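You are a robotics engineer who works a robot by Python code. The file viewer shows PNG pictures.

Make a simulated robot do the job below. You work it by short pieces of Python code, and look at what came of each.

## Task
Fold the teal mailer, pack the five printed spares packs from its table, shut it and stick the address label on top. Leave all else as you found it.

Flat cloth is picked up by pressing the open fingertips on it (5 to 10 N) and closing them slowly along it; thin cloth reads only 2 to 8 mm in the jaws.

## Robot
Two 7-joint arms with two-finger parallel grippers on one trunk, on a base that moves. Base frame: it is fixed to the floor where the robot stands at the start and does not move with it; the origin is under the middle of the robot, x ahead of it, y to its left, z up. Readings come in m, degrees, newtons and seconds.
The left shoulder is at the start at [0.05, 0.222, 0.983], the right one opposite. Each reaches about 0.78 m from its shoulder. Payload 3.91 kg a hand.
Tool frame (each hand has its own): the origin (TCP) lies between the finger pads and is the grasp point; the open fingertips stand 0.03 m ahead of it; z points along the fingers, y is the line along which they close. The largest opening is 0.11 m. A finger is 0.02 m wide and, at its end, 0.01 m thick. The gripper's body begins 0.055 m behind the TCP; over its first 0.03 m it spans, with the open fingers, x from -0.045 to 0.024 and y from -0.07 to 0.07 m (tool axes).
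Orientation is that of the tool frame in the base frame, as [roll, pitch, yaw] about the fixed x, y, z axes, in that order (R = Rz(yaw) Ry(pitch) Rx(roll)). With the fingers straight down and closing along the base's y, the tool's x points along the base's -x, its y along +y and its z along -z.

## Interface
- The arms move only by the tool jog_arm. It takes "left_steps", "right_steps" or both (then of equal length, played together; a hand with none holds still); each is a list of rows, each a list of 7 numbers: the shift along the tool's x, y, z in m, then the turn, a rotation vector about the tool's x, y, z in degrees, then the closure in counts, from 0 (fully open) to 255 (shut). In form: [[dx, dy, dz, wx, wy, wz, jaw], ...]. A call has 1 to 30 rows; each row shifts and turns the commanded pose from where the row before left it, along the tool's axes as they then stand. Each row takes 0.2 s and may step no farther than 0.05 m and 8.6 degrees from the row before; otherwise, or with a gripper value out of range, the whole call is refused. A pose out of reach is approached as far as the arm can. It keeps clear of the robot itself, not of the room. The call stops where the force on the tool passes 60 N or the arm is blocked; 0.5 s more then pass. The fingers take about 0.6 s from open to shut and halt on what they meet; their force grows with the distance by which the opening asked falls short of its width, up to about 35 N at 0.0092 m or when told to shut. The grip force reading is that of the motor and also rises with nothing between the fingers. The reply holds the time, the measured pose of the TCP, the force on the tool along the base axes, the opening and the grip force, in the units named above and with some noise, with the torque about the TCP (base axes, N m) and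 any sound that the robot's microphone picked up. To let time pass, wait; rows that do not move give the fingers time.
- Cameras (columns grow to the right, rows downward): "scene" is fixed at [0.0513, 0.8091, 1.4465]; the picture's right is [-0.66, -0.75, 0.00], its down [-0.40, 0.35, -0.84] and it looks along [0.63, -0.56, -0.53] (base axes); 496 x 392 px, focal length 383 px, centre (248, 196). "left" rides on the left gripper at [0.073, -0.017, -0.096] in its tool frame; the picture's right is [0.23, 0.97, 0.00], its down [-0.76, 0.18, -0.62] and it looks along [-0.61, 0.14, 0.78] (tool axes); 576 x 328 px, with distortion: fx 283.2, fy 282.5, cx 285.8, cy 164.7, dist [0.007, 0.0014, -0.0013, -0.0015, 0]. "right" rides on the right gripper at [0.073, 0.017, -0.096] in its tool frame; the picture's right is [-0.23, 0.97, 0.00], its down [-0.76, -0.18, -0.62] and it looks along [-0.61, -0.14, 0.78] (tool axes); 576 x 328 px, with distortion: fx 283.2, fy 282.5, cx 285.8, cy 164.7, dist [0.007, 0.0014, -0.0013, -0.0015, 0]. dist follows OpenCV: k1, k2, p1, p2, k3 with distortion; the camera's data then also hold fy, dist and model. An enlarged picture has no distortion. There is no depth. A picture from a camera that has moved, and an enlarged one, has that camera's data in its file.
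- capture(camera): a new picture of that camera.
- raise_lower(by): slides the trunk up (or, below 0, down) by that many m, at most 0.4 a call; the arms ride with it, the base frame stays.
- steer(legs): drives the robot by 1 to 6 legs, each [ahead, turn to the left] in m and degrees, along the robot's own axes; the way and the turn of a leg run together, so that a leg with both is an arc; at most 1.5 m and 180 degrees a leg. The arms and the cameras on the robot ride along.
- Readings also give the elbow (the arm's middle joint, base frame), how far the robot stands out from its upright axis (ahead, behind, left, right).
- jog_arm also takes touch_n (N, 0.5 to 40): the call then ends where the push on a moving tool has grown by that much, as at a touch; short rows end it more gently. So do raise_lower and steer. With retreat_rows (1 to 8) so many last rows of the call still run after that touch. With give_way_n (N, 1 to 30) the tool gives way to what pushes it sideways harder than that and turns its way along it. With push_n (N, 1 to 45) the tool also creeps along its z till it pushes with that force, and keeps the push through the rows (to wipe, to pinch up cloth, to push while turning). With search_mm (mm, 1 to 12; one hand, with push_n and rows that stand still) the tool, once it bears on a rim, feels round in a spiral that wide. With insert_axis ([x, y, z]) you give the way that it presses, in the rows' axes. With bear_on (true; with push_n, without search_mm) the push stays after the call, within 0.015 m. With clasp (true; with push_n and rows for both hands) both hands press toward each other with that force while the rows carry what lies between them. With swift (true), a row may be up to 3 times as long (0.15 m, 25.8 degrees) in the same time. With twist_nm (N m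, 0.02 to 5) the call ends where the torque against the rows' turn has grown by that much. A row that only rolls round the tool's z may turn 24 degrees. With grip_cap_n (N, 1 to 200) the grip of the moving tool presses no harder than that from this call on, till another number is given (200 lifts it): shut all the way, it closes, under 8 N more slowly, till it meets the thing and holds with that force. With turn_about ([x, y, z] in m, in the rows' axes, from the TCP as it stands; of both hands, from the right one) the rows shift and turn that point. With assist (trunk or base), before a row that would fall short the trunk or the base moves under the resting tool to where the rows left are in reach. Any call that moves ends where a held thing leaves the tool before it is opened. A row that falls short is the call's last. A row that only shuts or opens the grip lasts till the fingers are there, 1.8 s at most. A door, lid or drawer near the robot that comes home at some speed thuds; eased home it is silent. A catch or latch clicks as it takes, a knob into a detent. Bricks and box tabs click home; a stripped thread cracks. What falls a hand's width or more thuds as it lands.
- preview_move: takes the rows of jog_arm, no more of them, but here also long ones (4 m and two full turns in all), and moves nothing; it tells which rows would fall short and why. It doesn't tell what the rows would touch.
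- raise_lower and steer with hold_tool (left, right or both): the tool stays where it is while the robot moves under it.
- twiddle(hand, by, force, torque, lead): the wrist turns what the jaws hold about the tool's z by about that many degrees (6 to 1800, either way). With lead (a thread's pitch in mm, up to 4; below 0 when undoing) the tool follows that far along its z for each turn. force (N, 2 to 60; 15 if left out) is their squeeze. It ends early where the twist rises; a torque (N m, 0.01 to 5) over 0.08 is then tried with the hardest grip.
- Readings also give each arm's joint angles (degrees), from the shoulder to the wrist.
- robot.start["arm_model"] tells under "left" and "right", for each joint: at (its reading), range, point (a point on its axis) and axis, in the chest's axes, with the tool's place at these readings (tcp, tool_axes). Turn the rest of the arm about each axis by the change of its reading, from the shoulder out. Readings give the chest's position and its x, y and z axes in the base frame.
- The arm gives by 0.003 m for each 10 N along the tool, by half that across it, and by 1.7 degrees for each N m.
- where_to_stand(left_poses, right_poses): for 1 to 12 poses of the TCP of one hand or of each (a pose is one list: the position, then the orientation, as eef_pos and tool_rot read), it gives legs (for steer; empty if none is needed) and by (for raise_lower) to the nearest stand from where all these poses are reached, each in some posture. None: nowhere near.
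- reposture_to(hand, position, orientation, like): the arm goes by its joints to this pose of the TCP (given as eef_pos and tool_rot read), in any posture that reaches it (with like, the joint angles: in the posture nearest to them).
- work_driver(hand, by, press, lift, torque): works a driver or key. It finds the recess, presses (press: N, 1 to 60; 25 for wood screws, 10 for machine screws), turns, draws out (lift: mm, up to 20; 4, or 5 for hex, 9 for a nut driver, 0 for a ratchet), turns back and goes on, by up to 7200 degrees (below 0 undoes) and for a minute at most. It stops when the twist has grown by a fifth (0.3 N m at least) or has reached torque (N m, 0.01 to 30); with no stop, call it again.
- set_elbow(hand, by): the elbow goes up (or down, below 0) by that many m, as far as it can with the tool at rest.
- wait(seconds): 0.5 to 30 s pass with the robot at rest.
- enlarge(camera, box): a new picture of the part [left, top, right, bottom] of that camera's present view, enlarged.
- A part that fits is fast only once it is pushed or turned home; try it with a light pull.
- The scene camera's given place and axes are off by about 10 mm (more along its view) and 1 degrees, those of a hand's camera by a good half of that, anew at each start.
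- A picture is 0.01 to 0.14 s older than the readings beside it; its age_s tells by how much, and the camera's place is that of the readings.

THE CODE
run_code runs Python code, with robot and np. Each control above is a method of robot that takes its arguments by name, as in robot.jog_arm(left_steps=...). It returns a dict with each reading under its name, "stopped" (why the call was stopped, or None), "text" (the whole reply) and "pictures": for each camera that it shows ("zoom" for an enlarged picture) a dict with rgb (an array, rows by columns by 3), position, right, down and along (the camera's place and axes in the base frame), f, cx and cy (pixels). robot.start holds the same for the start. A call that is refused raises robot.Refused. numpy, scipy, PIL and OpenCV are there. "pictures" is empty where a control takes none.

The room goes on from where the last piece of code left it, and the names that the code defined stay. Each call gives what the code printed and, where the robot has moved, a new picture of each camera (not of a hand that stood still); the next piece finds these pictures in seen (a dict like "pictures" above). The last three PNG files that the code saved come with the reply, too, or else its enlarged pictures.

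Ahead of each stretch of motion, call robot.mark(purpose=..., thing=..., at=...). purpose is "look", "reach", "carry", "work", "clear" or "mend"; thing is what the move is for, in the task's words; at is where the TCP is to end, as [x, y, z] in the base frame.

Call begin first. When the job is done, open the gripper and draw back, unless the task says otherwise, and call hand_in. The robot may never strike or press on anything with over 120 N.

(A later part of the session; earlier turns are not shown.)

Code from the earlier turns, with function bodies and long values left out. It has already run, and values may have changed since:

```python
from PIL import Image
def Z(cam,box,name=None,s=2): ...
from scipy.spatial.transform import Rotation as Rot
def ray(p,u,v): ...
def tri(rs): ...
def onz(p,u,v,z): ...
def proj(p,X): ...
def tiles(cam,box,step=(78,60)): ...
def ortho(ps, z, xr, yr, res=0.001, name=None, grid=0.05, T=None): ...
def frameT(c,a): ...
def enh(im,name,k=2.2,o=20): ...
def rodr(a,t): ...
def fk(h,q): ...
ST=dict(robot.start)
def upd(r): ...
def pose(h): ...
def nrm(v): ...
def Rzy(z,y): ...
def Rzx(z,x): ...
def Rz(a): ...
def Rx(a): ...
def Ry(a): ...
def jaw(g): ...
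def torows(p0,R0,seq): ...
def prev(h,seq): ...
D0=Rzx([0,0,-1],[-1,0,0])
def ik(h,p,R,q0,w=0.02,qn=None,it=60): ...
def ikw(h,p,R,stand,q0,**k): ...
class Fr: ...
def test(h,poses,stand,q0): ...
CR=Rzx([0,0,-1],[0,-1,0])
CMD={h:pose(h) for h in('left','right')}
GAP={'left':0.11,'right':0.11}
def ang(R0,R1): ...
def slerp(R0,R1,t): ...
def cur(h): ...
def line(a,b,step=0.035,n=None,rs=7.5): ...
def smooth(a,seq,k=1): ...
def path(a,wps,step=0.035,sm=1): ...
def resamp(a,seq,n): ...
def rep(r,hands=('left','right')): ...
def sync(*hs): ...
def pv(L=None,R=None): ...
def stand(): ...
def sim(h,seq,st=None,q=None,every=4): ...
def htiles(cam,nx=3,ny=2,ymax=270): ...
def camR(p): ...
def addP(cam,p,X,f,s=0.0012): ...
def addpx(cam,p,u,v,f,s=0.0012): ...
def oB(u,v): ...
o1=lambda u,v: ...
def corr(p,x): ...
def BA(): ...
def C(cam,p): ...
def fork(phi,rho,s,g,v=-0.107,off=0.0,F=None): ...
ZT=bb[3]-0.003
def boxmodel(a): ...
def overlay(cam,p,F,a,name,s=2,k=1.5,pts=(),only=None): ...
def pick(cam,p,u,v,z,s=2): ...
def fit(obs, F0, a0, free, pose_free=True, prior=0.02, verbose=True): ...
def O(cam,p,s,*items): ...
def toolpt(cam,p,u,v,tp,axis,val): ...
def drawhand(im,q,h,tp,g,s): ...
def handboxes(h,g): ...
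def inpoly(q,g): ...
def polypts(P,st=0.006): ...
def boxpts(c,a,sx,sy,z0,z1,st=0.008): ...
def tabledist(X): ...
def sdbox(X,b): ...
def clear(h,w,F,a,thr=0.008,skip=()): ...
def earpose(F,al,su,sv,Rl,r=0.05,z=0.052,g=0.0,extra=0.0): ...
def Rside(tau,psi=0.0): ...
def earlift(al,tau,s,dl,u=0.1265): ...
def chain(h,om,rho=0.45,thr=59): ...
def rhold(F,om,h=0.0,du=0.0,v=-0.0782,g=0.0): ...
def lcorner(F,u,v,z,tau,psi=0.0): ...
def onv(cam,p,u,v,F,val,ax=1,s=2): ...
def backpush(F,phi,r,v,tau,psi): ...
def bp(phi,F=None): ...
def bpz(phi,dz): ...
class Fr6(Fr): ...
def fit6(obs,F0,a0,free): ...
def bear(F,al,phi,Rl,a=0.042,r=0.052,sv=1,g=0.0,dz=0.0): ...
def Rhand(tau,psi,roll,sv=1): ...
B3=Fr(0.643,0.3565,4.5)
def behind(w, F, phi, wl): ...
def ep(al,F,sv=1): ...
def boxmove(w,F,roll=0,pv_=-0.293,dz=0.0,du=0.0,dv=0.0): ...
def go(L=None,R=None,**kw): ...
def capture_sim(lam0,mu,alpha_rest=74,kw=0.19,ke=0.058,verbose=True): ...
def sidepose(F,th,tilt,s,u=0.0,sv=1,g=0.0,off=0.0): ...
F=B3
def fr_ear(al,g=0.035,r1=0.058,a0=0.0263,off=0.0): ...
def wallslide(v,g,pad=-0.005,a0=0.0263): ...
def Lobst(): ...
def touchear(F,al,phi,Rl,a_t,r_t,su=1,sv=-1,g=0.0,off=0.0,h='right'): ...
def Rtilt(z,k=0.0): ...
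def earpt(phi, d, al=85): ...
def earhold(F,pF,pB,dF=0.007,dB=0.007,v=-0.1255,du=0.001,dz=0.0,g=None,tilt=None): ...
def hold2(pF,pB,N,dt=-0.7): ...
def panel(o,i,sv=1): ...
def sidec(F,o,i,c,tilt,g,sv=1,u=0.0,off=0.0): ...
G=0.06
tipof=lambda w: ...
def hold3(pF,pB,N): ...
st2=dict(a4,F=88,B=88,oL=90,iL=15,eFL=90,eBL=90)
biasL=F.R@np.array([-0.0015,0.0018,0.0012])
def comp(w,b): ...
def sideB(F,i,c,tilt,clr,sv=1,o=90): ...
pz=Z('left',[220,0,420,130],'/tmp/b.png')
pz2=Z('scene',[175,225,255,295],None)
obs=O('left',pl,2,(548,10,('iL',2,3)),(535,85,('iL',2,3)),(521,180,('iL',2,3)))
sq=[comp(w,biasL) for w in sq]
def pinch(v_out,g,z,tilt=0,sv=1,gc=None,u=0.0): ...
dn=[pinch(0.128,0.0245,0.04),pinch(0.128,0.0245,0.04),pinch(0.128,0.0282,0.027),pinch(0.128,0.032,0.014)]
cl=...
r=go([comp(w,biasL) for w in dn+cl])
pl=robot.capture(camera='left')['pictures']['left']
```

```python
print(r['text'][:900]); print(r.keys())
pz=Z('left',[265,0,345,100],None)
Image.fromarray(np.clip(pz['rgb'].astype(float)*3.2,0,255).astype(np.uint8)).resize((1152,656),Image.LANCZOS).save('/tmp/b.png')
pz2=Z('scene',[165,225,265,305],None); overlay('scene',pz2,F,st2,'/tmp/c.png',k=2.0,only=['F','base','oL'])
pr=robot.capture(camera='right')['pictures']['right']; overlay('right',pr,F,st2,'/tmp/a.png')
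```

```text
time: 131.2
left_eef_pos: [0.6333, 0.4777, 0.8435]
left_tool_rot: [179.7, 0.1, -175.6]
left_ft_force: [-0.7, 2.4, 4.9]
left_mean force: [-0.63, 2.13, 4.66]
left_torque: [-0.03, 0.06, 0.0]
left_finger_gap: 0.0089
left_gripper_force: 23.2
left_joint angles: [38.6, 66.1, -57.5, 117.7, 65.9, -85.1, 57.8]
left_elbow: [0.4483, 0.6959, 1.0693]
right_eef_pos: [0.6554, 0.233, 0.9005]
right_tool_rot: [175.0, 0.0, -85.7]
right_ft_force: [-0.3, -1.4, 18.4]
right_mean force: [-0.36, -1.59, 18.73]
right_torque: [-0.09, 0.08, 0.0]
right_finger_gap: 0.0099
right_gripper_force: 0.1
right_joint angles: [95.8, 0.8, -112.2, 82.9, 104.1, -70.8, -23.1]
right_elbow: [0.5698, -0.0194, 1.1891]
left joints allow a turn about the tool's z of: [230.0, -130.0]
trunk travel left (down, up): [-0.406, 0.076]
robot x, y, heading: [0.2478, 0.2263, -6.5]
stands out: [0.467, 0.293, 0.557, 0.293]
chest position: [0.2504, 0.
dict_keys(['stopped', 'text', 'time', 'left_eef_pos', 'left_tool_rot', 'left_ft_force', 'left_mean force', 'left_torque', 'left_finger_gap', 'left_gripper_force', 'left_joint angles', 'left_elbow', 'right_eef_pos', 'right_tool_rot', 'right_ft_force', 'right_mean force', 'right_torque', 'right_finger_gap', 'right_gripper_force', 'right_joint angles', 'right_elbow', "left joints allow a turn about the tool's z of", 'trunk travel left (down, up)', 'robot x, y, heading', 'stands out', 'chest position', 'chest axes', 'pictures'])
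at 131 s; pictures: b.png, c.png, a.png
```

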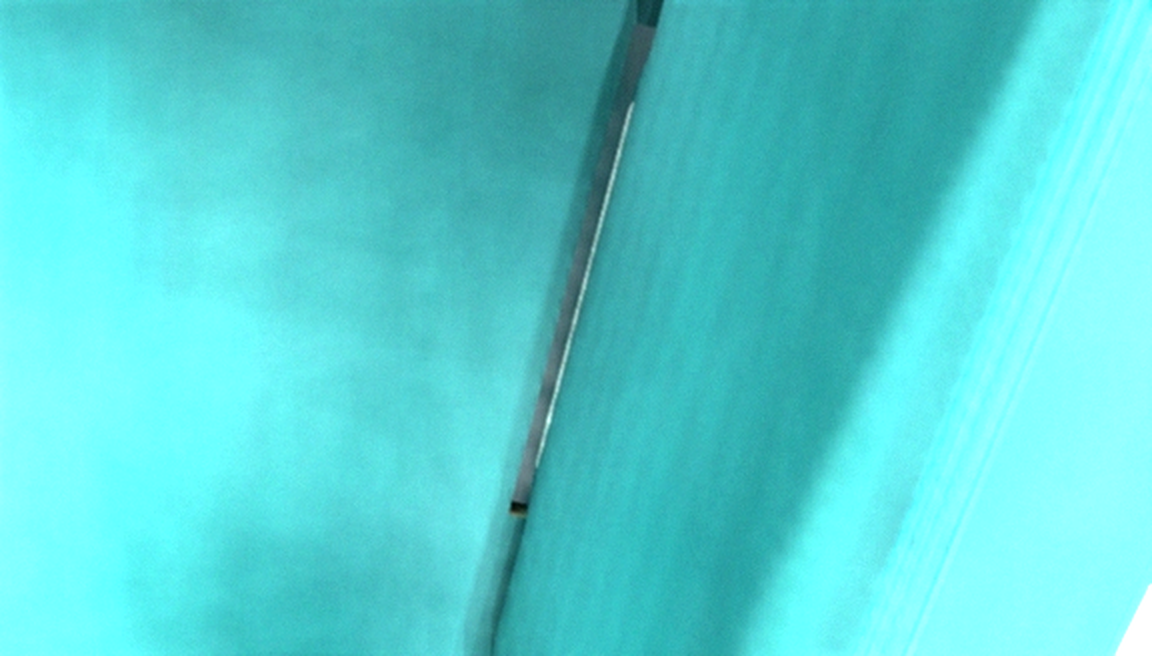

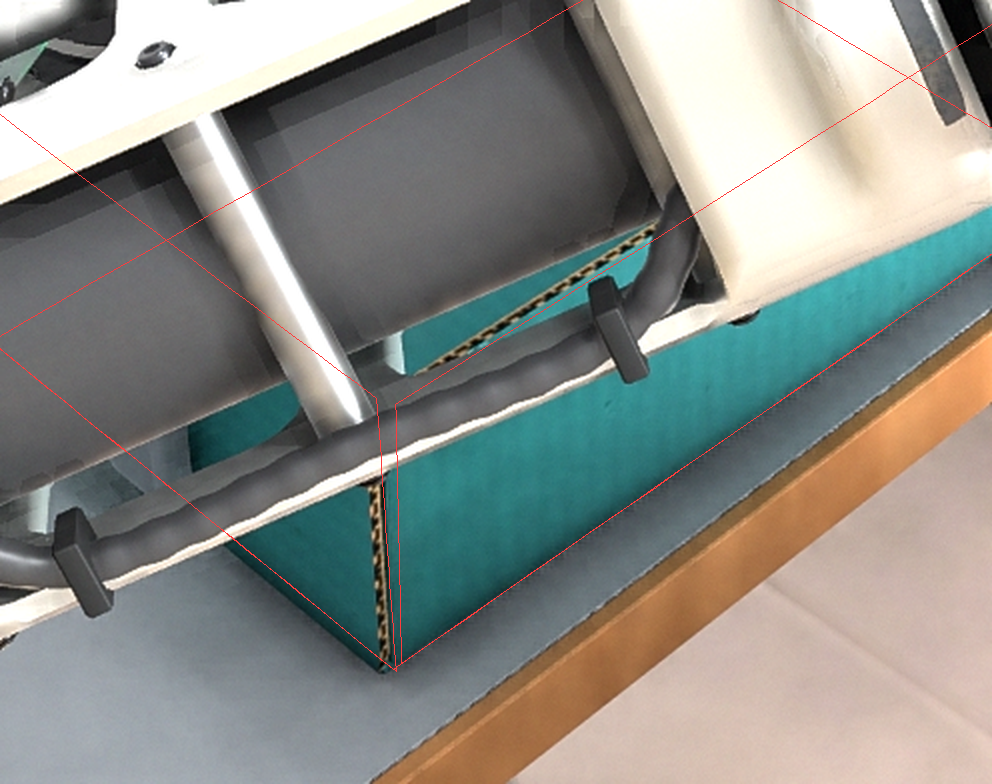

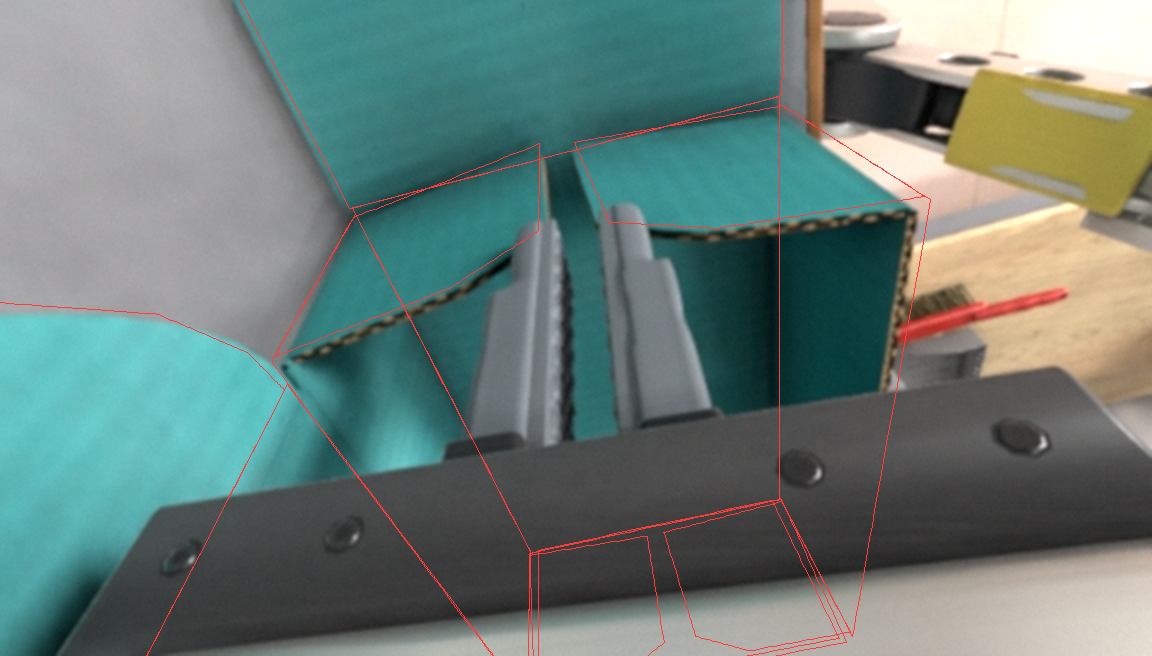

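```python
robot.mark(purpose='work',thing='teal mailer, press the left tabs down into their slots',at=[float(x) for x in F.tip([0,0.1215,0.006],D0)[0]])
r=go([cur('left')]*4,push_n=34,grip_cap_n=15)
pz=Z('left',[265,0,345,100],None)
Image.fromarray(np.clip(pz['rgb'].astype(float)*3.2,0,255).astype(np.uint8)).resize((1152,656),Image.LANCZOS).save('/tmp/b.png')
print([k for k in r.keys() if not k.startswith(('left_','right_'))]); print(ST['right_ft_force'])
```

```text
t 132.4 stopped: None
  left tcp [0.6343 0.4788 0.8367] tipB [0.0012 0.1228 0.0062] dev mm [ 2.4  0.5 -9. ] deg 0.8 gap 0.0091 gF 14.2
      F_B [-2.5  2.  18. ] T_B [ 0.07  0.02 -0.08] q [ 38.  66. -58. 117.  64. -84.  58.] elb [0.45 0.7  1.07]
  >> left joints allow a turn about the tool's z of: [230.0, -140.0] | heard: click, click
['stopped', 'text', 'time', "left joints allow a turn about the tool's z of", 'trunk travel left (down, up)', 'robot x, y, heading', 'stands out', 'chest position', 'chest axes', 'heard', 'pictures']
[1.6, -2.0, 17.6]
at 132 s; pictures: scene, left, b.png
```

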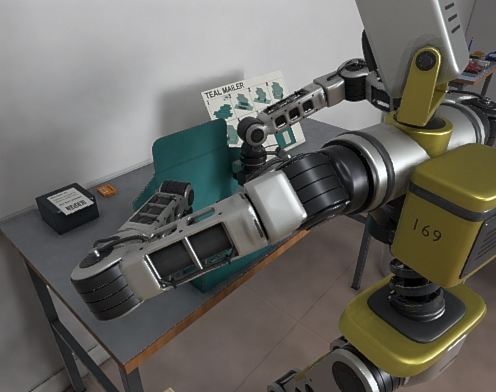

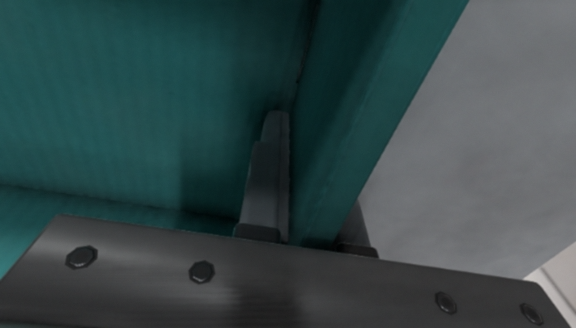

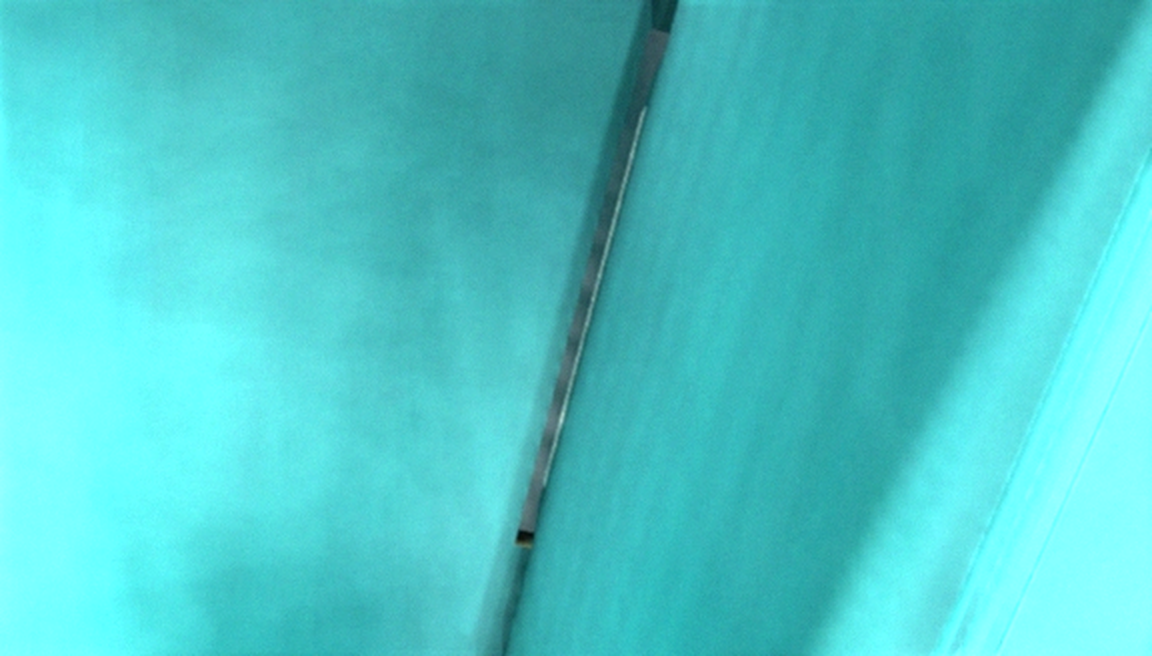

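```python
B4=Fr(*(B3.c[:2]+0.0025*B3.R[:2,1]+0.0008*B3.R[:2,0]),B3.a); F=B4; BF=B4
pL_,RL_=pose('left'); CMD['left']=(pL_+[0,0,-0.0066],RL_); GAP['left']=0.0
L_flat=(pL_.copy(),RL_.copy(),0.0)
ROLL=10
Lr=[boxmove(L_flat,F,-ROLL*s,pv_=0.124,dz=0.002*min(1,2*s)) for s in (0,0,0,0,0.1,0.3,0.55,0.8,0.95,1)]
class FrM:
    def __init__(s,F,roll,pv_=0.124,dz=0.0):
        Rr=F.R@Rx(roll)@F.R.T; c=F.p(0,pv_,0); s.c=c+Rr@(F.c-c)+[0,0,dz]; s.R=Rr@F.R; s.a=F.a
    p=Fr.p; inv=Fr.inv; tip=Fr.tip
Fro=FrM(F,-ROLL,dz=0.002)
stR=dict(F=86,B=86,eFL=90,eBL=90,oL=90,iL=180,eFR=84,eBR=82,oR=-2,iR=-1,wL=12)
print('edge',F.inv(Fro.p(boxmodel(stR)['iR'][2])))
# right hand: tilt is given in the rolled frame
hookR0=sidec(Fro,-2,-1,0.095,32+ROLL,G,sv=-1,off=0.010); hookR1=sidec(Fro,-2,-1,0.063,32+ROLL,G,sv=-1,off=0.004)
print(tipof(hookR0),tipof(hookR1),np.round(F.R.T@hookR0[1][:,2],2))
c_=cur('right')
Rw=[F.tip([0,-0.128,0.10],Ry(3)@CR,0.012)+(0.02,),F.tip([0,-0.175,0.128],Rx(6)@Rz(-25)@CR,0.025),F.tip([0,-0.27,0.125],Rx(22)@Rz(-70)@CR,0.055),F.tip([0,-0.335,0.09],Rx(30)@D0,G),hookR0+(0.02,)]
print(np.round(Rz(-90)@CR-D0,3))
Rs=path('right',Rw)
for k,w in enumerate(Rs):
    s=min(1,max(0,(k-5)/8)); print(tipof(w),round(w[2],3),clear('right',w,FrM(F,-ROLL*s),stR,thr=0.015))
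print(clear('right',hookR1,Fro,stR,thr=0.02))
sim('right',Rs+[hookR1]); sim('left',Lr)
```

```text
edge [ 0.073  -0.288   0.0686]
[ 0.    -0.335  0.048] [-0.    -0.313  0.024] [-0.    0.53 -0.85]
[[ 0. -0.  0.]
 [-0.  0.  0.]
 [ 0.  0.  0.]]
[-0.001 -0.128  0.082] 0.012 ['tip+/eFR 6.3', 'tip-/eBR 5.0']
[-0.    -0.131  0.097] 0.012 []
[-0.    -0.14   0.107] 0.015 []
[-0.    -0.151  0.114] 0.019 []
[-0.    -0.163  0.121] 0.022 []
[-0.    -0.175  0.126] 0.025 []
[-0.    -0.189  0.127] 0.029 []
[-0.001 -0.202  0.127] 0.034 []
[-0.001 -0.216  0.126] 0.038 []
[-0.001 -0.229  0.126] 0.042 []
[-0.001 -0.243  0.126] 0.046 []
[-0.    -0.256  0.125] 0.051 []
[-0.    -0.272  0.122] 0.055 []
[-0.    -0.292  0.113] 0.057 []
[-0.    -0.313  0.102] 0.058 []
[-0.    -0.33   0.089] 0.06 []
[ 0.    -0.335  0.076] 0.06 []
[-0.    -0.335  0.062] 0.06 []
[ 0.    -0.335  0.048] 0.06 ['tip+/iR 11.7']
['tip+/iR 3.1', 'fin+/iR 2.0', 'tip-/table 3.1']
   0 e=0.000 [  97.    2. -112.   84.  104.  -71.  -23.] elb [ 0.57 -0.02  1.2 ] d=0.46
   4 e=0.000 [ 103.   12. -111.   95.  105.  -68.   -5.] elb [ 0.56 -0.08  1.23] d=0.43
   8 e=0.000 [ 103.   26. -112.  100.  108.  -63.   10.] elb [ 0.53 -0.14  1.22] d=0.41
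   12 e=0.000 [ 102.   40. -113.  102.  113.  -58.   21.] elb [ 0.49 -0.2   1.21] d=0.40
   16 e=0.000 [  93.   50. -114.   95.  121.  -55.   18.] elb [ 0.46 -0.24  1.17] d=0.42
   19 e=0.000 [  86.   46. -115.   92.  121.  -48.   16.] elb [ 0.47 -0.22  1.14] d=0.44
   0 e=0.000 [ 38.  66. -58. 117.  64. -84.  58.] elb [0.45 0.7  1.07] d=0.34
   4 e=0.000 [ 37.  67. -58. 117.  65. -83.  57.] elb [0.45 0.7  1.07] d=0.34
   8 e=0.000 [ 34.  72. -55. 117.  73. -72.  51.] elb [0.43 0.71 1.08] d=0.34
   9 e=0.000 [ 34.  72. -55. 117.  74. -72.  50.] elb [0.43 0.71 1.09] d=0.34
at 132 s; pictures: none, as the robot has not moved
```

```python
ROLL=12; Fro=FrM(F,-ROLL,dz=0.002)
hookR0=sidec(Fro,-2,-1,0.098,40+ROLL,G,sv=-1,off=0.012); hookR1=sidec(Fro,-2,-1,0.063,40+ROLL,G,sv=-1,off=0.004)
print(tipof(hookR0),tipof(hookR1),F.inv(Fro.p(boxmodel(stR)['iR'][2])),clear('right',hookR1,Fro,stR,thr=0.025))
Rw=[F.tip([0,-0.128,0.10],Ry(3)@CR,0.012)+(0.02,),F.tip([0,-0.175,0.128],Rx(6)@Rz(-25)@CR,0.025),F.tip([0,-0.275,0.135],Rx(25)@Rz(-70)@CR,0.055),F.tip([0,-0.338,0.095],Rx(38)@D0,G),hookR0+(0.02,)]
Rs=path('right',Rw); n=len(Rs)
ss_=[0]*5+list((1-np.cos(np.linspace(0,np.pi,n-6)))/2)+[1]
Lr=[boxmove(L_flat,F,-ROLL*s,pv_=0.124,dz=0.002*min(1,4*s)) for s in ss_]
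for w,s in zip(Rs,ss_): 
    c=clear('right',w,FrM(F,-ROLL*s),stR,thr=0.015)
    if c: print(tipof(w),c)
pv(Lr,Rs)
robot.mark(purpose='reach',thing='teal mailer, right side wall',at=[float(x) for x in Rs[-1][0]])
r=go(Lr,Rs,grip_cap_n=200)
pr=robot.capture(camera='right')['pictures']['right']; overlay('right',pr,Fro,stR,'/tmp/a.png')
pl=robot.capture(camera='left')['pictures']['left']; overlay('left',pl,Fro,stR,'/tmp/b.png')
```

```text
[-0.    -0.333  0.057] [-0.    -0.304  0.035] [ 0.073  -0.2854  0.083 ] ['tip+/iR 3.3', 'fin+/iR 2.1', 'tip-/table 9.8']
[-0.001 -0.128  0.082] ['tip+/eFR 6.3', 'tip-/eBR 5.0']
19 rows: every row is in reach
t 137.1 stopped: None
  left tcp [0.633  0.4844 0.8378] tipB [-0.0007  0.1199  0.0079] dev mm [-0.7 -2.  -0.9] deg 0.7 gap 0.0087 gF 35.1
      F_B [-0.3  0.8  0.9] T_B [ 0.13 -0.06  0.  ] q [ 33.  73. -54. 116.  76. -70.  49.] elb [0.42 0.71 1.08]
  right tcp [0.669  0.0088 0.8796] tipB [-0.0019 -0.3318  0.0562] dev mm [-2.2  0.7 -1. ] deg 0.5 gap 0.0599 gF 0.0
      F_B [-0.4  0.2  0.1] T_B [-0.01  0.04  0.01] q [  85.   52. -110.   91.  131.  -53.    6.] elb [ 0.45 -0.24  1.14]
  >> left joints allow a turn about the tool's z of: [220.0, -120.0] | right joints allow a turn about the tool's z of: [180.0, -180.0]
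at 137 s; pictures: scene, right, left, a.png, b.png
```

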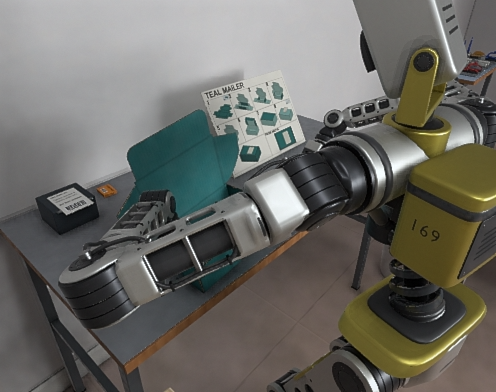

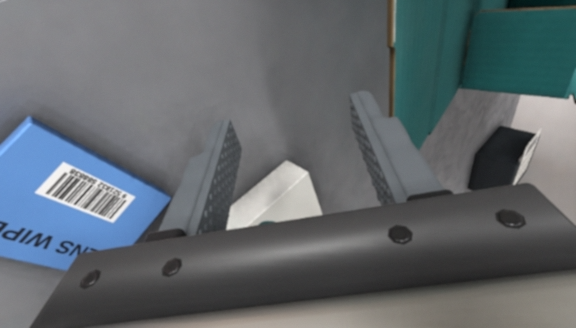

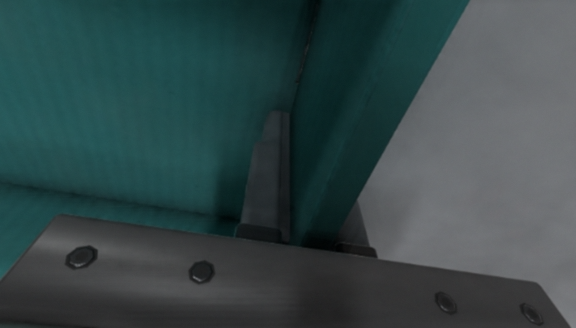

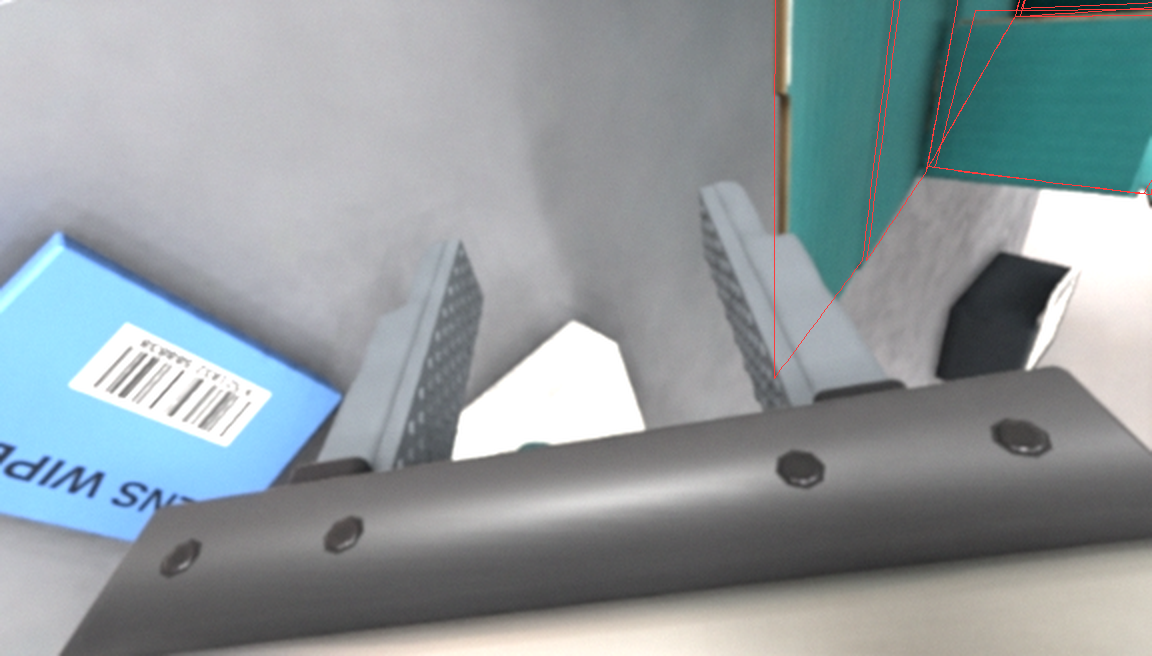

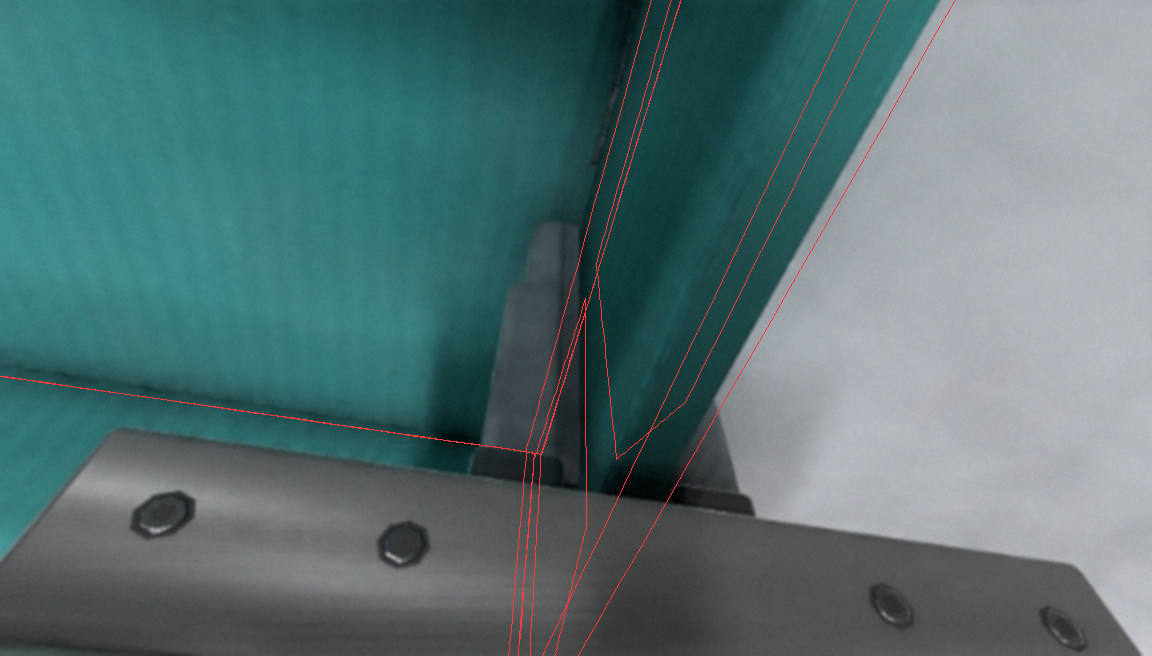

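```python
PB=[pr]   # pictures that show the packs
tbR=[(12,-2,-1,.063,40),(11.3,3,5,.062,40),(9.8,9,12,.061,39),(7.6,17,17,.061,38),(5.2,26,21,.061,36),(3,36,23,.061,34),(1.2,47,24,.0605,32),(0.2,58,25,.060,30),(0,69,25,.059,28),(0,79,26,.058,27),(0,87,27,.057,26)]
Rs=line(cur('right'),hookR1,n=2); Lr=[cur('left')]*2
for ro,o,i,c,t in tbR:
    dz=0.002*min(1,ro/4); Fx=FrM(F,-ro,dz=dz)
    w=sidec(Fx,o,i,c,t+ro,G,sv=-1); Rs.append(w); Lr.append(boxmove(L_flat,F,-ro,pv_=0.124,dz=dz-(0.0008 if ro==0 else 0)))
    print(ro,o,i,tipof(w),clear('right',w,Fx,dict(stR,oR=o,iR=i,eFR=90,eBR=90),thr=0.012))
robot.mark(purpose='work',thing='teal mailer, right side wall',at=[float(x) for x in Rs[-1][0]])
r=go(Lr,Rs)
stR.update(oR=87,iR=27,eFR=88,eBR=88)
pr=robot.capture(camera='right')['pictures']['right']; overlay('right',pr,F,stR,'/tmp/a.png')
```

```text
12 -2 -1 [-0.    -0.301  0.038] ['tip+/iR -0.7', 'fin+/iR 2.1']
11.3 3 5 [ 0.    -0.296  0.055] ['tip+/iR -0.5', 'fin+/iR 1.3']
9.8 9 12 [ 0.    -0.289  0.07 ] ['tip+/iR -0.3', 'fin+/iR 0.5']
7.6 17 17 [ 0.    -0.279  0.082] ['tip+/iR -0.2', 'fin+/iR 0.8']
5.2 26 21 [ 0.    -0.266  0.092] ['tip+/iR -0.1', 'fin+/iR 1.0']
3 36 23 [ 0.    -0.251  0.1  ] ['tip+/iR -0.2', 'fin+/iR 1.8']
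1.2 47 24 [ 0.    -0.233  0.107] ['tip+/iR -0.3', 'fin+/iR 2.9']
0.2 58 25 [-0.    -0.21   0.116] ['tip+/iR -0.4', 'fin+/iR 5.7']
0 69 25 [ 0.    -0.184  0.124] ['tip+/iR -0.3', 'fin+/iR 8.9']
0 79 26 [-0.    -0.159  0.127] ['tip+/iR -0.1']
0 87 27 [ 0.    -0.138  0.126] ['tip+/iR 0.0']
t 140.2 stopped: None
  left tcp [0.6352 0.4758 0.8352] tipB [0.001  0.117  0.0047] dev mm [ 0.9 -3.  -0.7] deg 0.5 gap 0.0087 gF 35.0
      F_B [-1.5  2.8  4.2] T_B [-0.18 -0.07 -0.09] q [ 38.  66. -57. 118.  65. -84.  58.] elb [0.45 0.7  1.06]
  right tcp [0.6539 0.2084 0.9522] tipB [-0.0013 -0.1378  0.1248] dev mm [-1.6 -0.1 -0.9] deg 0.5 gap 0.0594 gF 0.1
      F_B [-0.5 -1.2 -0.7] T_B [-0.02 -0.02  0.03] q [ 106.   20. -117.  101.  118.  -44.   55.] elb [ 0.54 -0.12  1.23]
  >> left joints allow a turn about the tool's z of: [230.0, -140.0] | right joints allow a turn about the tool's z of: [150.0, -230.0]
at 140 s; pictures: scene, right, left, a.png
```

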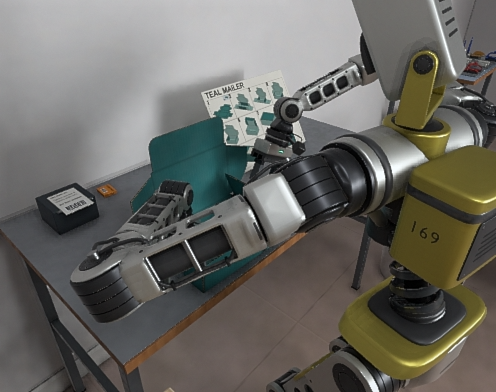

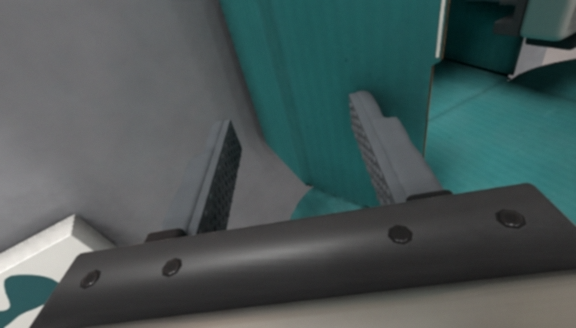

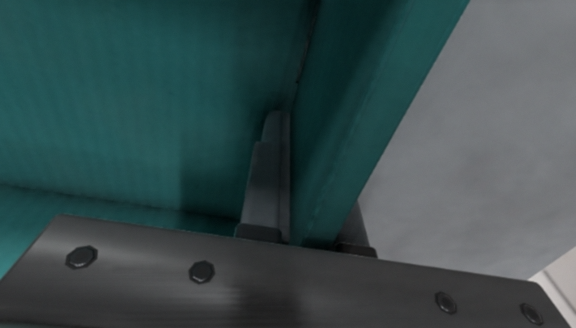

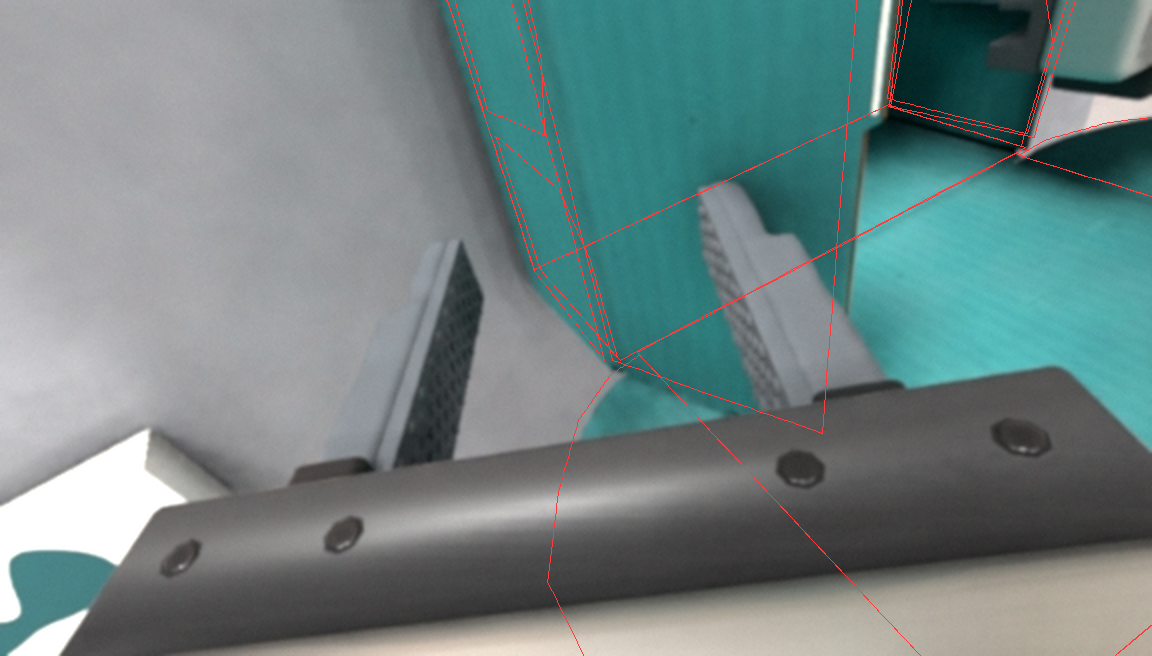

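```python
PB.append(pr)
pz=Z('right',[220,60,380,220],None); overlay('right',pz,F,stR,'/tmp/b.png',only=['oR','iR','base','B'],k=1.8)
pz3=Z('right',[410,0,560,100],None); overlay('right',pz3,F,stR,'/tmp/c.png',only=['iL','base','B','iR'],k=2.2)
pz2=Z('scene',[165,225,265,305],None); overlay('scene',pz2,F,stR,'/tmp/a.png',k=2.0,only=['F','base','oL'])
```

```text
at 140 s; pictures: b.png, c.png, a.png
```

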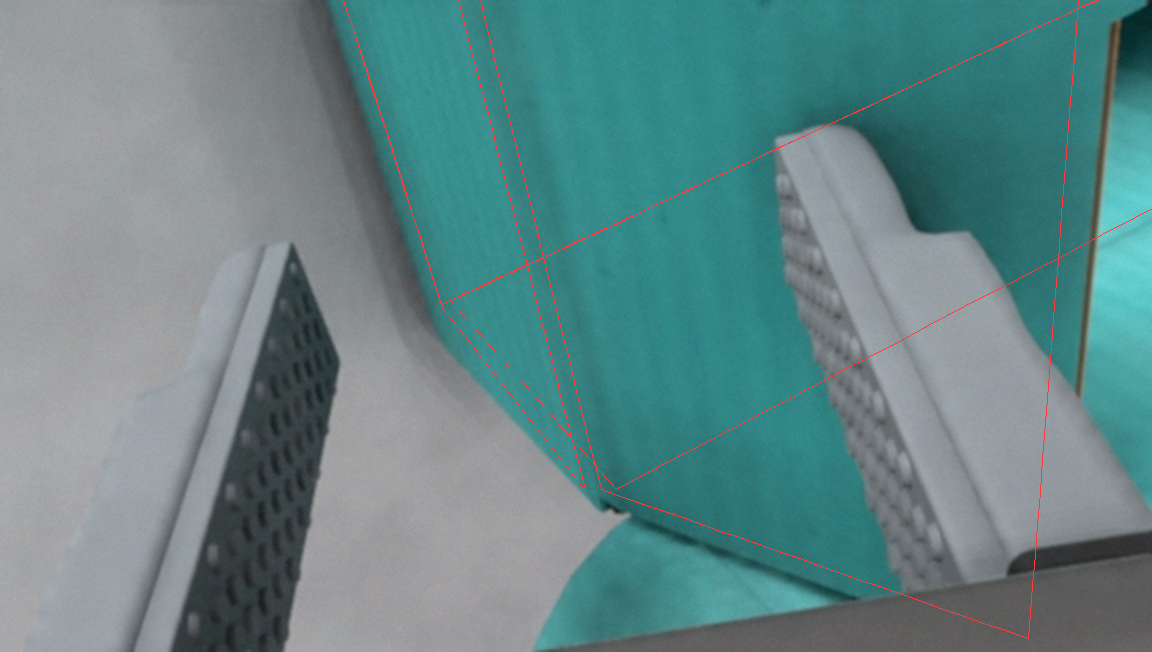

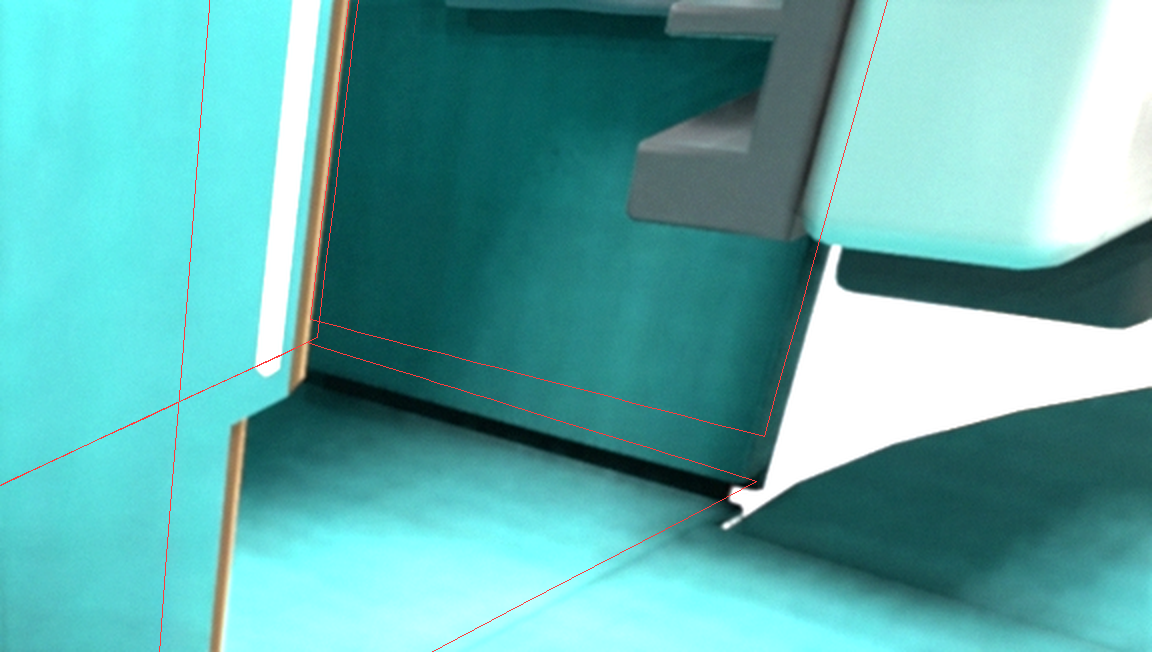

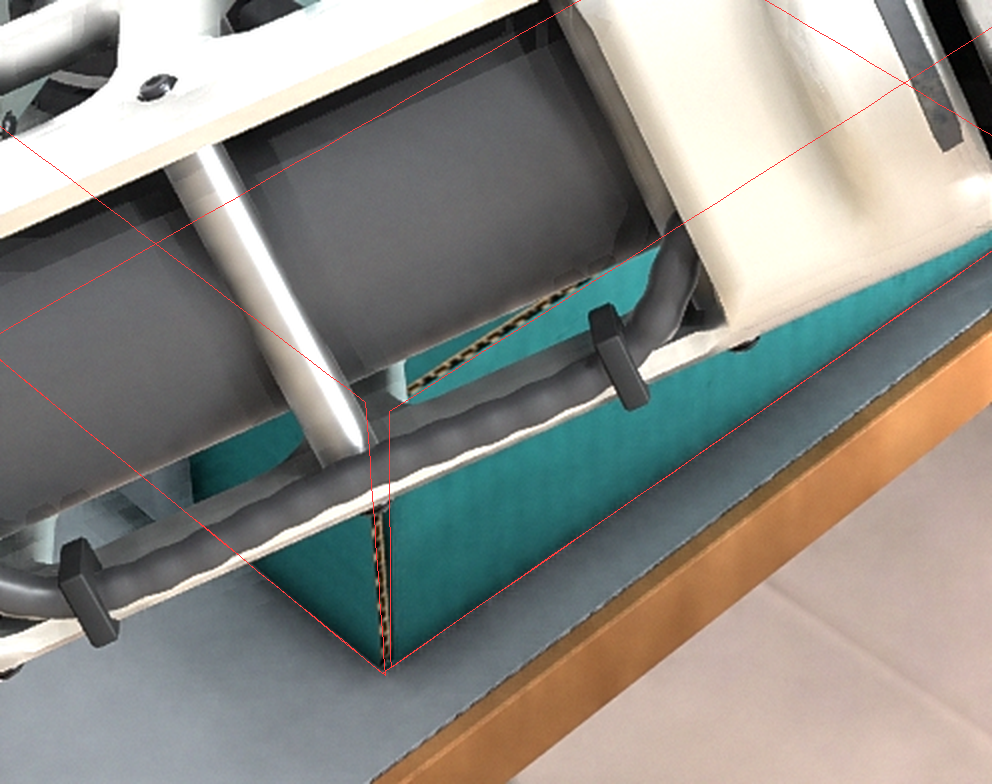

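```python
def avgpic(ps):
    q=dict(ps[0]); q['position']=np.mean([p['position'] for p in ps],0)
    R=Rot.from_matrix([np.array([p['right'],p['down'],p['along']]).T for p in ps]).mean().as_matrix(); q['right'],q['down'],q['along']=R.T
    q['rgb']=np.mean([p['rgb'] for p in ps],0).astype(np.uint8); return q
ps_=[robot.capture(camera='right') for _ in range(6)]
print([k for k in ps_[0].keys()])
P_=[p['pictures']['right'] for p in ps_]
print(np.round([p['position'] for p in P_],4)); print(np.round([p['along'] for p in P_],4)); print(pr['position'],pr['along'])
```

```text
['stopped', 'text', 'taken', 'pictures']
[[0.5838 0.1752 1.0446]
 [0.5838 0.1752 1.0446]
 [0.5838 0.1752 1.0446]
 [0.5838 0.1752 1.0446]
 [0.5838 0.1752 1.0446]
 [0.5838 0.1752 1.0446]]
[[ 0.5962  0.2589 -0.76  ]
 [ 0.5962  0.2589 -0.76  ]
 [ 0.5962  0.2589 -0.76  ]
 [ 0.5962  0.2589 -0.76  ]
 [ 0.5962  0.2589 -0.76  ]
 [ 0.5962  0.2589 -0.76  ]]
[0.5838 0.1752 1.0446] [ 0.5962  0.2589 -0.76  ]
at 140 s; pictures: none, as the robot has not moved
```

```python
obs=O('right',pz,2,(438,335,(0.080,-0.124,0.001)),(335,15,(-0.0,-0.124,0.001)),(1110,50,('iR',2,3)),(1082,380,('iR',2,3)),(602,510,(0.080,-0.124,0.0855)))
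obs=[obs[0]]+obs[2:]+O('right',pz3,2,(763,487,(0.080,0.117,0.087)))+O('scene',pz2,2,(386,670,(-0.080,0.1225,0.001)),(900,320,('base',3,0)))+O('right',pz,2,(335,15,('base',0,1)))
F_,a_=fit(obs,F,dict(stR,oR=90),['iR'],prior=0.01)
print(F.inv(F_.c),F_.a-F.a)
p,R=pose('right'); Rl=F.R.T@R; t=F_.inv(p+0.03*R[:,2]); Rl=F_.R.T@R; cc=t+(0.005+0.03)*Rl[:,1]-0.005*Rl[:,2]
for i in (20,24,28):
    h1,h2,w,n=panel(90,i,-1); print(i,'c',round((cc-h2)@w,4),'n',round((cc-h2)@n,4))
```

```text
pose [0.6472 0.3572 5.0464] {'F': 86, 'B': 86, 'eFL': 90, 'eBL': 90, 'oL': 90, 'iL': 180, 'eFR': 88, 'eBR': 88, 'oR': 90, 'iR': 28.7, 'wL': 12} res mm [-1.4  1.7  0.1 -0.1 -0.1  1.6 -0.5  0.9  1.1 -0.7 -4.2 -0.7]
[ 0.0034 -0.0021  0.    ] 0.5464409319810208
20 c 0.0557 n 0.0042
24 c 0.0552 n 0.0082
28 c 0.0545 n 0.0122
at 140 s; pictures: none, as the robot has not moved
```

```python
B5=Fr(*(B4.c[:2]+0.0025*B4.R[:2,0]-0.0025*B4.R[:2,1]),B4.a+0.4); F=B5; BF=B5
biasR=np.array([0.0014,0.0003,0.0008])
tbA=[(36,.0538,24.5),(48,.0526,23),(60,.0514,22),(72,.0502,20.5),(84,.049,19),(96,.048,17.5)]
RA=[comp(sidec(F,90,i,c,t,0.061 if False else G,sv=-1),biasR) for i,c,t in tbA]
stR.update(oR=90,eFR=90,eBR=90)
for w,(i,c,t) in zip(RA,tbA):
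    w0=comp(w,-biasR); print(i,tipof(w0),clear('right',w0,F,dict(stR,iR=i),thr=0.012))
robot.mark(purpose='work',thing='teal mailer, roll the right inner wall over the ears',at=[float(x) for x in RA[-1][0]])
r=go(None,RA)
stR.update(iR=96)
pr=robot.capture(camera='right')['pictures']['right']; overlay('right',pr,F,stR,'/tmp/a.png')
print(ST['left_ft_force'],ST['left_torque'])
```

```text
36 [-0.    -0.124  0.119] ['tip+/iR -1.3']
48 [-0.    -0.116  0.112] ['tip+/iR -1.2']
60 [ 0.    -0.109  0.104] ['tip+/iR -0.7']
72 [-0.    -0.105  0.095] ['tip-/oR 8.7', 'tip+/iR -0.4']
84 [ 0.    -0.102  0.085] ['tip-/eFR 9.6', 'tip-/eBR 9.6', 'tip-/oR 6.8', 'tip+/iR -0.6']
96 [ 0.    -0.102  0.075] ['tip-/eFR 9.0', 'tip-/eBR 9.0', 'tip-/oR 6.6', 'tip+/iR -0.7']
t 141.8 stopped: None
  right tcp [0.655  0.2456 0.9054] tipB [-0.0003 -0.1023  0.0764] dev mm [-2.2 -1.   0.2] deg 1.1 gap 0.0601 gF 0.1
      F_B [0.3 0.2 1.9] T_B [ 0.08  0.01 -0.02] q [ 104.    6. -122.   93.  113.  -43.   63.] elb [ 0.56 -0.05  1.23]
  >> right joints allow a turn about the tool's z of: [140.0, -240.0]
[-0.3, 1.5, 4.3] [-0.05, -0.18, 0.24]
at 142 s; pictures: scene, right, a.png
```

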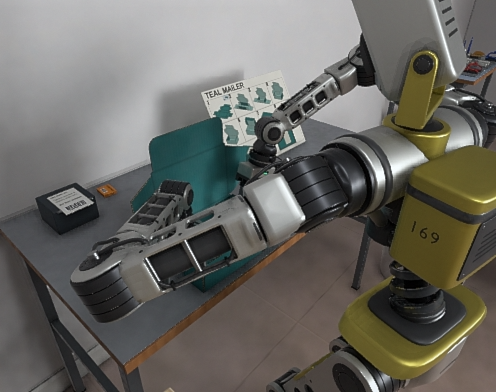

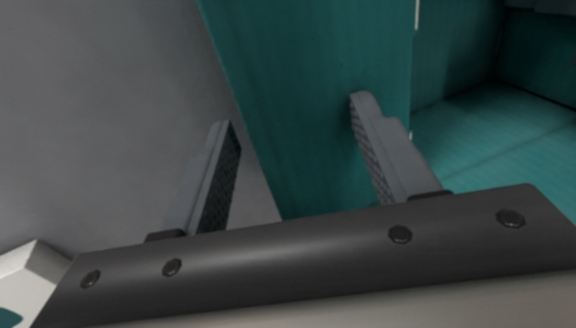

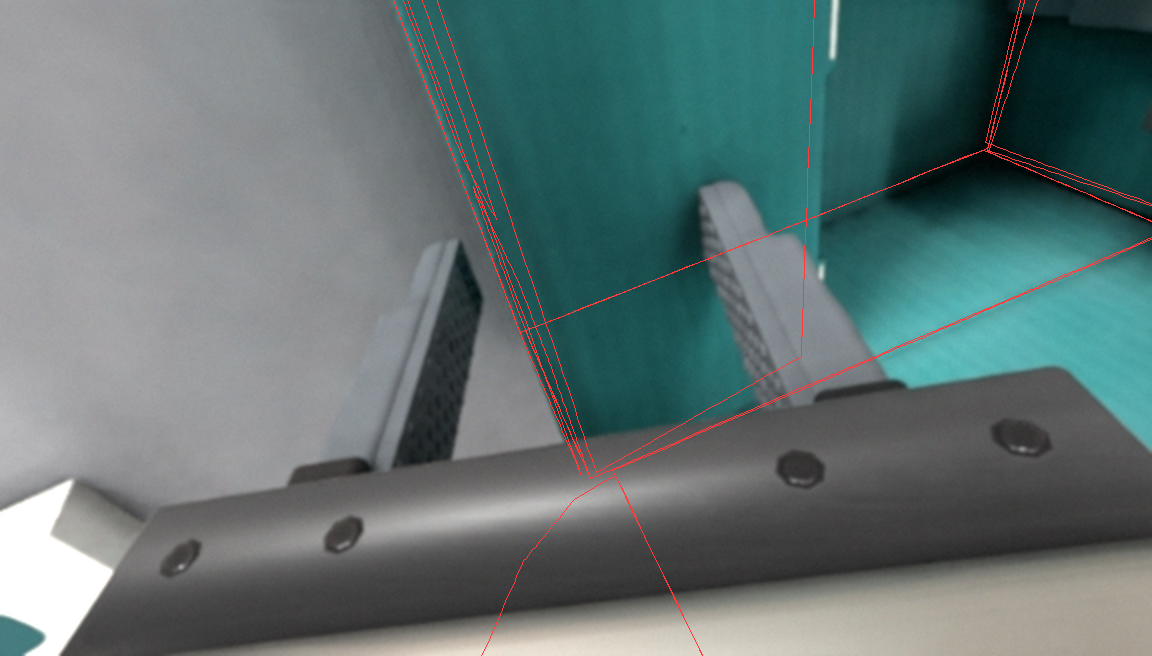

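```python
PB.append(pr)
B5=Fr(*(B5.c[:2]+0.001*B5.R[:2,1]),B5.a); F=B5; BF=B5
tbB=[(106,.0475,15.5,.005),(116,.048,13,.0045),(126,.050,10.5,.004),(135,.053,8,.004),(143,.057,6,.004),(150,.062,4,.004),(156,.067,2,.004),(161,.071,0.5,.004)]
RB0=[sideB(F,*x,sv=-1) for x in tbB]
print([round(w[2],4) for w in RB0],tipof(RB0[-1]))
gs=[G]+[w[2] for w in RB0]
RB=[]; gl=G
for k,w in enumerate(RB0):
    g=gs[k+1]*0.45+gs[k]*0.55
    if gl-g<0.0032: g=gl if gl-g<0.002 else gl-0.0032
    RB.append((w[0],w[1],g)); gl=g
cl=[pinch(0.128,0.029,0.014,1.2,sv=-1,gc=gl-0.004),pinch(0.128,0.024,0.014,2.2,sv=-1,gc=0.027),pinch(0.1278,0.0185,0.014,3,sv=-1,gc=0.0215),pinch(0.1272,0.0135,0.014,2.2,sv=-1,gc=0.016),pinch(0.126,0.010,0.014,0.8,sv=-1,gc=0.011),pinch(0.1246,0.009,0.014,0,sv=-1,gc=0.006),pinch(0.1246,0.009,0.014,0,sv=-1,gc=0.002),pinch(0.1246,0.009,0.014,0,sv=-1,gc=0.002)]
for w0,w,x in zip(RB0,RB,tbB): print(x[0],tipof(w0),round(w0[2],4),round(w[2],4),clear('right',w0,F,dict(stR,iR=x[0]),thr=0.006))
print([round(w[2],4) for w in cl]); pv(None,RB+cl)
```

```text
[np.float64(0.0572), np.float64(0.0548), np.float64(0.0521), np.float64(0.0496), np.float64(0.0468), np.float64(0.0438), np.float64(0.0402), np.float64(0.0362)] [-0.    -0.11   0.017]
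106 [-0.    -0.101  0.069] 0.0572 0.06 ['tip-/oR 5.0', 'tip+/iR -0.0']
116 [ 0.    -0.102  0.062] 0.0548 0.0561 ['tip-/oR 4.5', 'tip+/iR -0.8']
126 [-0.    -0.102  0.054] 0.0521 0.0529 ['tip-/oR 4.0', 'tip+/iR -0.2']
135 [ 0.    -0.103  0.046] 0.0496 0.0529 ['tip-/oR 4.0', 'tip+/iR -1.3']
143 [-0.    -0.105  0.038] 0.0468 0.0483 ['tip-/oR 4.1', 'tip+/iR -0.2']
150 [ 0.    -0.106  0.03 ] 0.0438 0.0451 ['tip-/oR 4.2', 'tip+/iR 0.3']
156 [ 0.    -0.108  0.023] 0.0402 0.0419 ['tip-/oR 4.1', 'fin-/oR 5.0', 'tip+/iR 0.3']
161 [-0.    -0.11   0.017] 0.0362 0.0384 ['tip-/oR 4.0', 'fin-/oR 4.3', 'blk-/oR 5.7', 'tip+/iR -0.2']
[np.float64(0.0344), 0.027, 0.0215, 0.016, 0.011, 0.006, 0.002, 0.002]
16 rows: every row is in reach
at 142 s; pictures: scene
```

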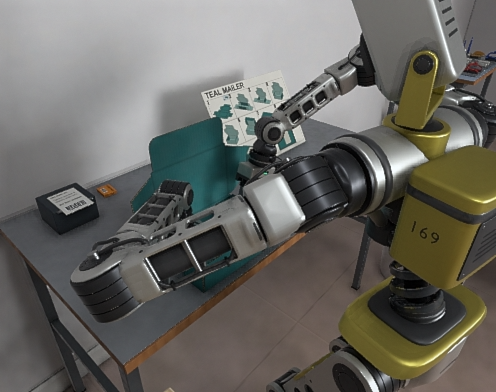

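```python
cl=[comp(w,np.array([0,0,0.001])) for w in cl]; cl[0]=(cl[0][0],cl[0][1],0.0325)
robot.mark(purpose='work',thing='teal mailer, press the right inner wall home',at=[float(x) for x in cl[-1][0]])
r=go(None,[comp(w,biasR) for w in RB+cl])
stR.update(iR=180)
pr=robot.capture(camera='right')['pictures']['right']; overlay('right',pr,F,None,'/tmp/a.png',k=2.2)
pz=Z('right',[220,0,310,100],None)
Image.fromarray(np.clip(pz['rgb'].astype(float)*3.2,0,255).astype(np.uint8)).resize((1152,656),Image.LANCZOS).save('/tmp/b.png')
print(ST['left_ft_force'],ST['left_torque'])
```

```text
t 145.4 stopped: None
  right tcp [0.658  0.2364 0.8473] tipB [ 0.0016 -0.1221  0.0168] dev mm [ 0.1 -2.   1. ] deg 0.6 gap 0.0086 gF 23.7
      F_B [-0.4 -2.9  5.3] T_B [0.05 0.08 0.05] q [  99.   -6. -127.   83.  106.  -55.   70.] elb [0.57 0.02 1.2 ]
  >> right joints allow a turn about the tool's z of: [110.0, -240.0]
[0.5, 0.5, 6.4] [-0.02, -0.14, 0.12]
at 145 s; pictures: scene, right, a.png, b.png
```

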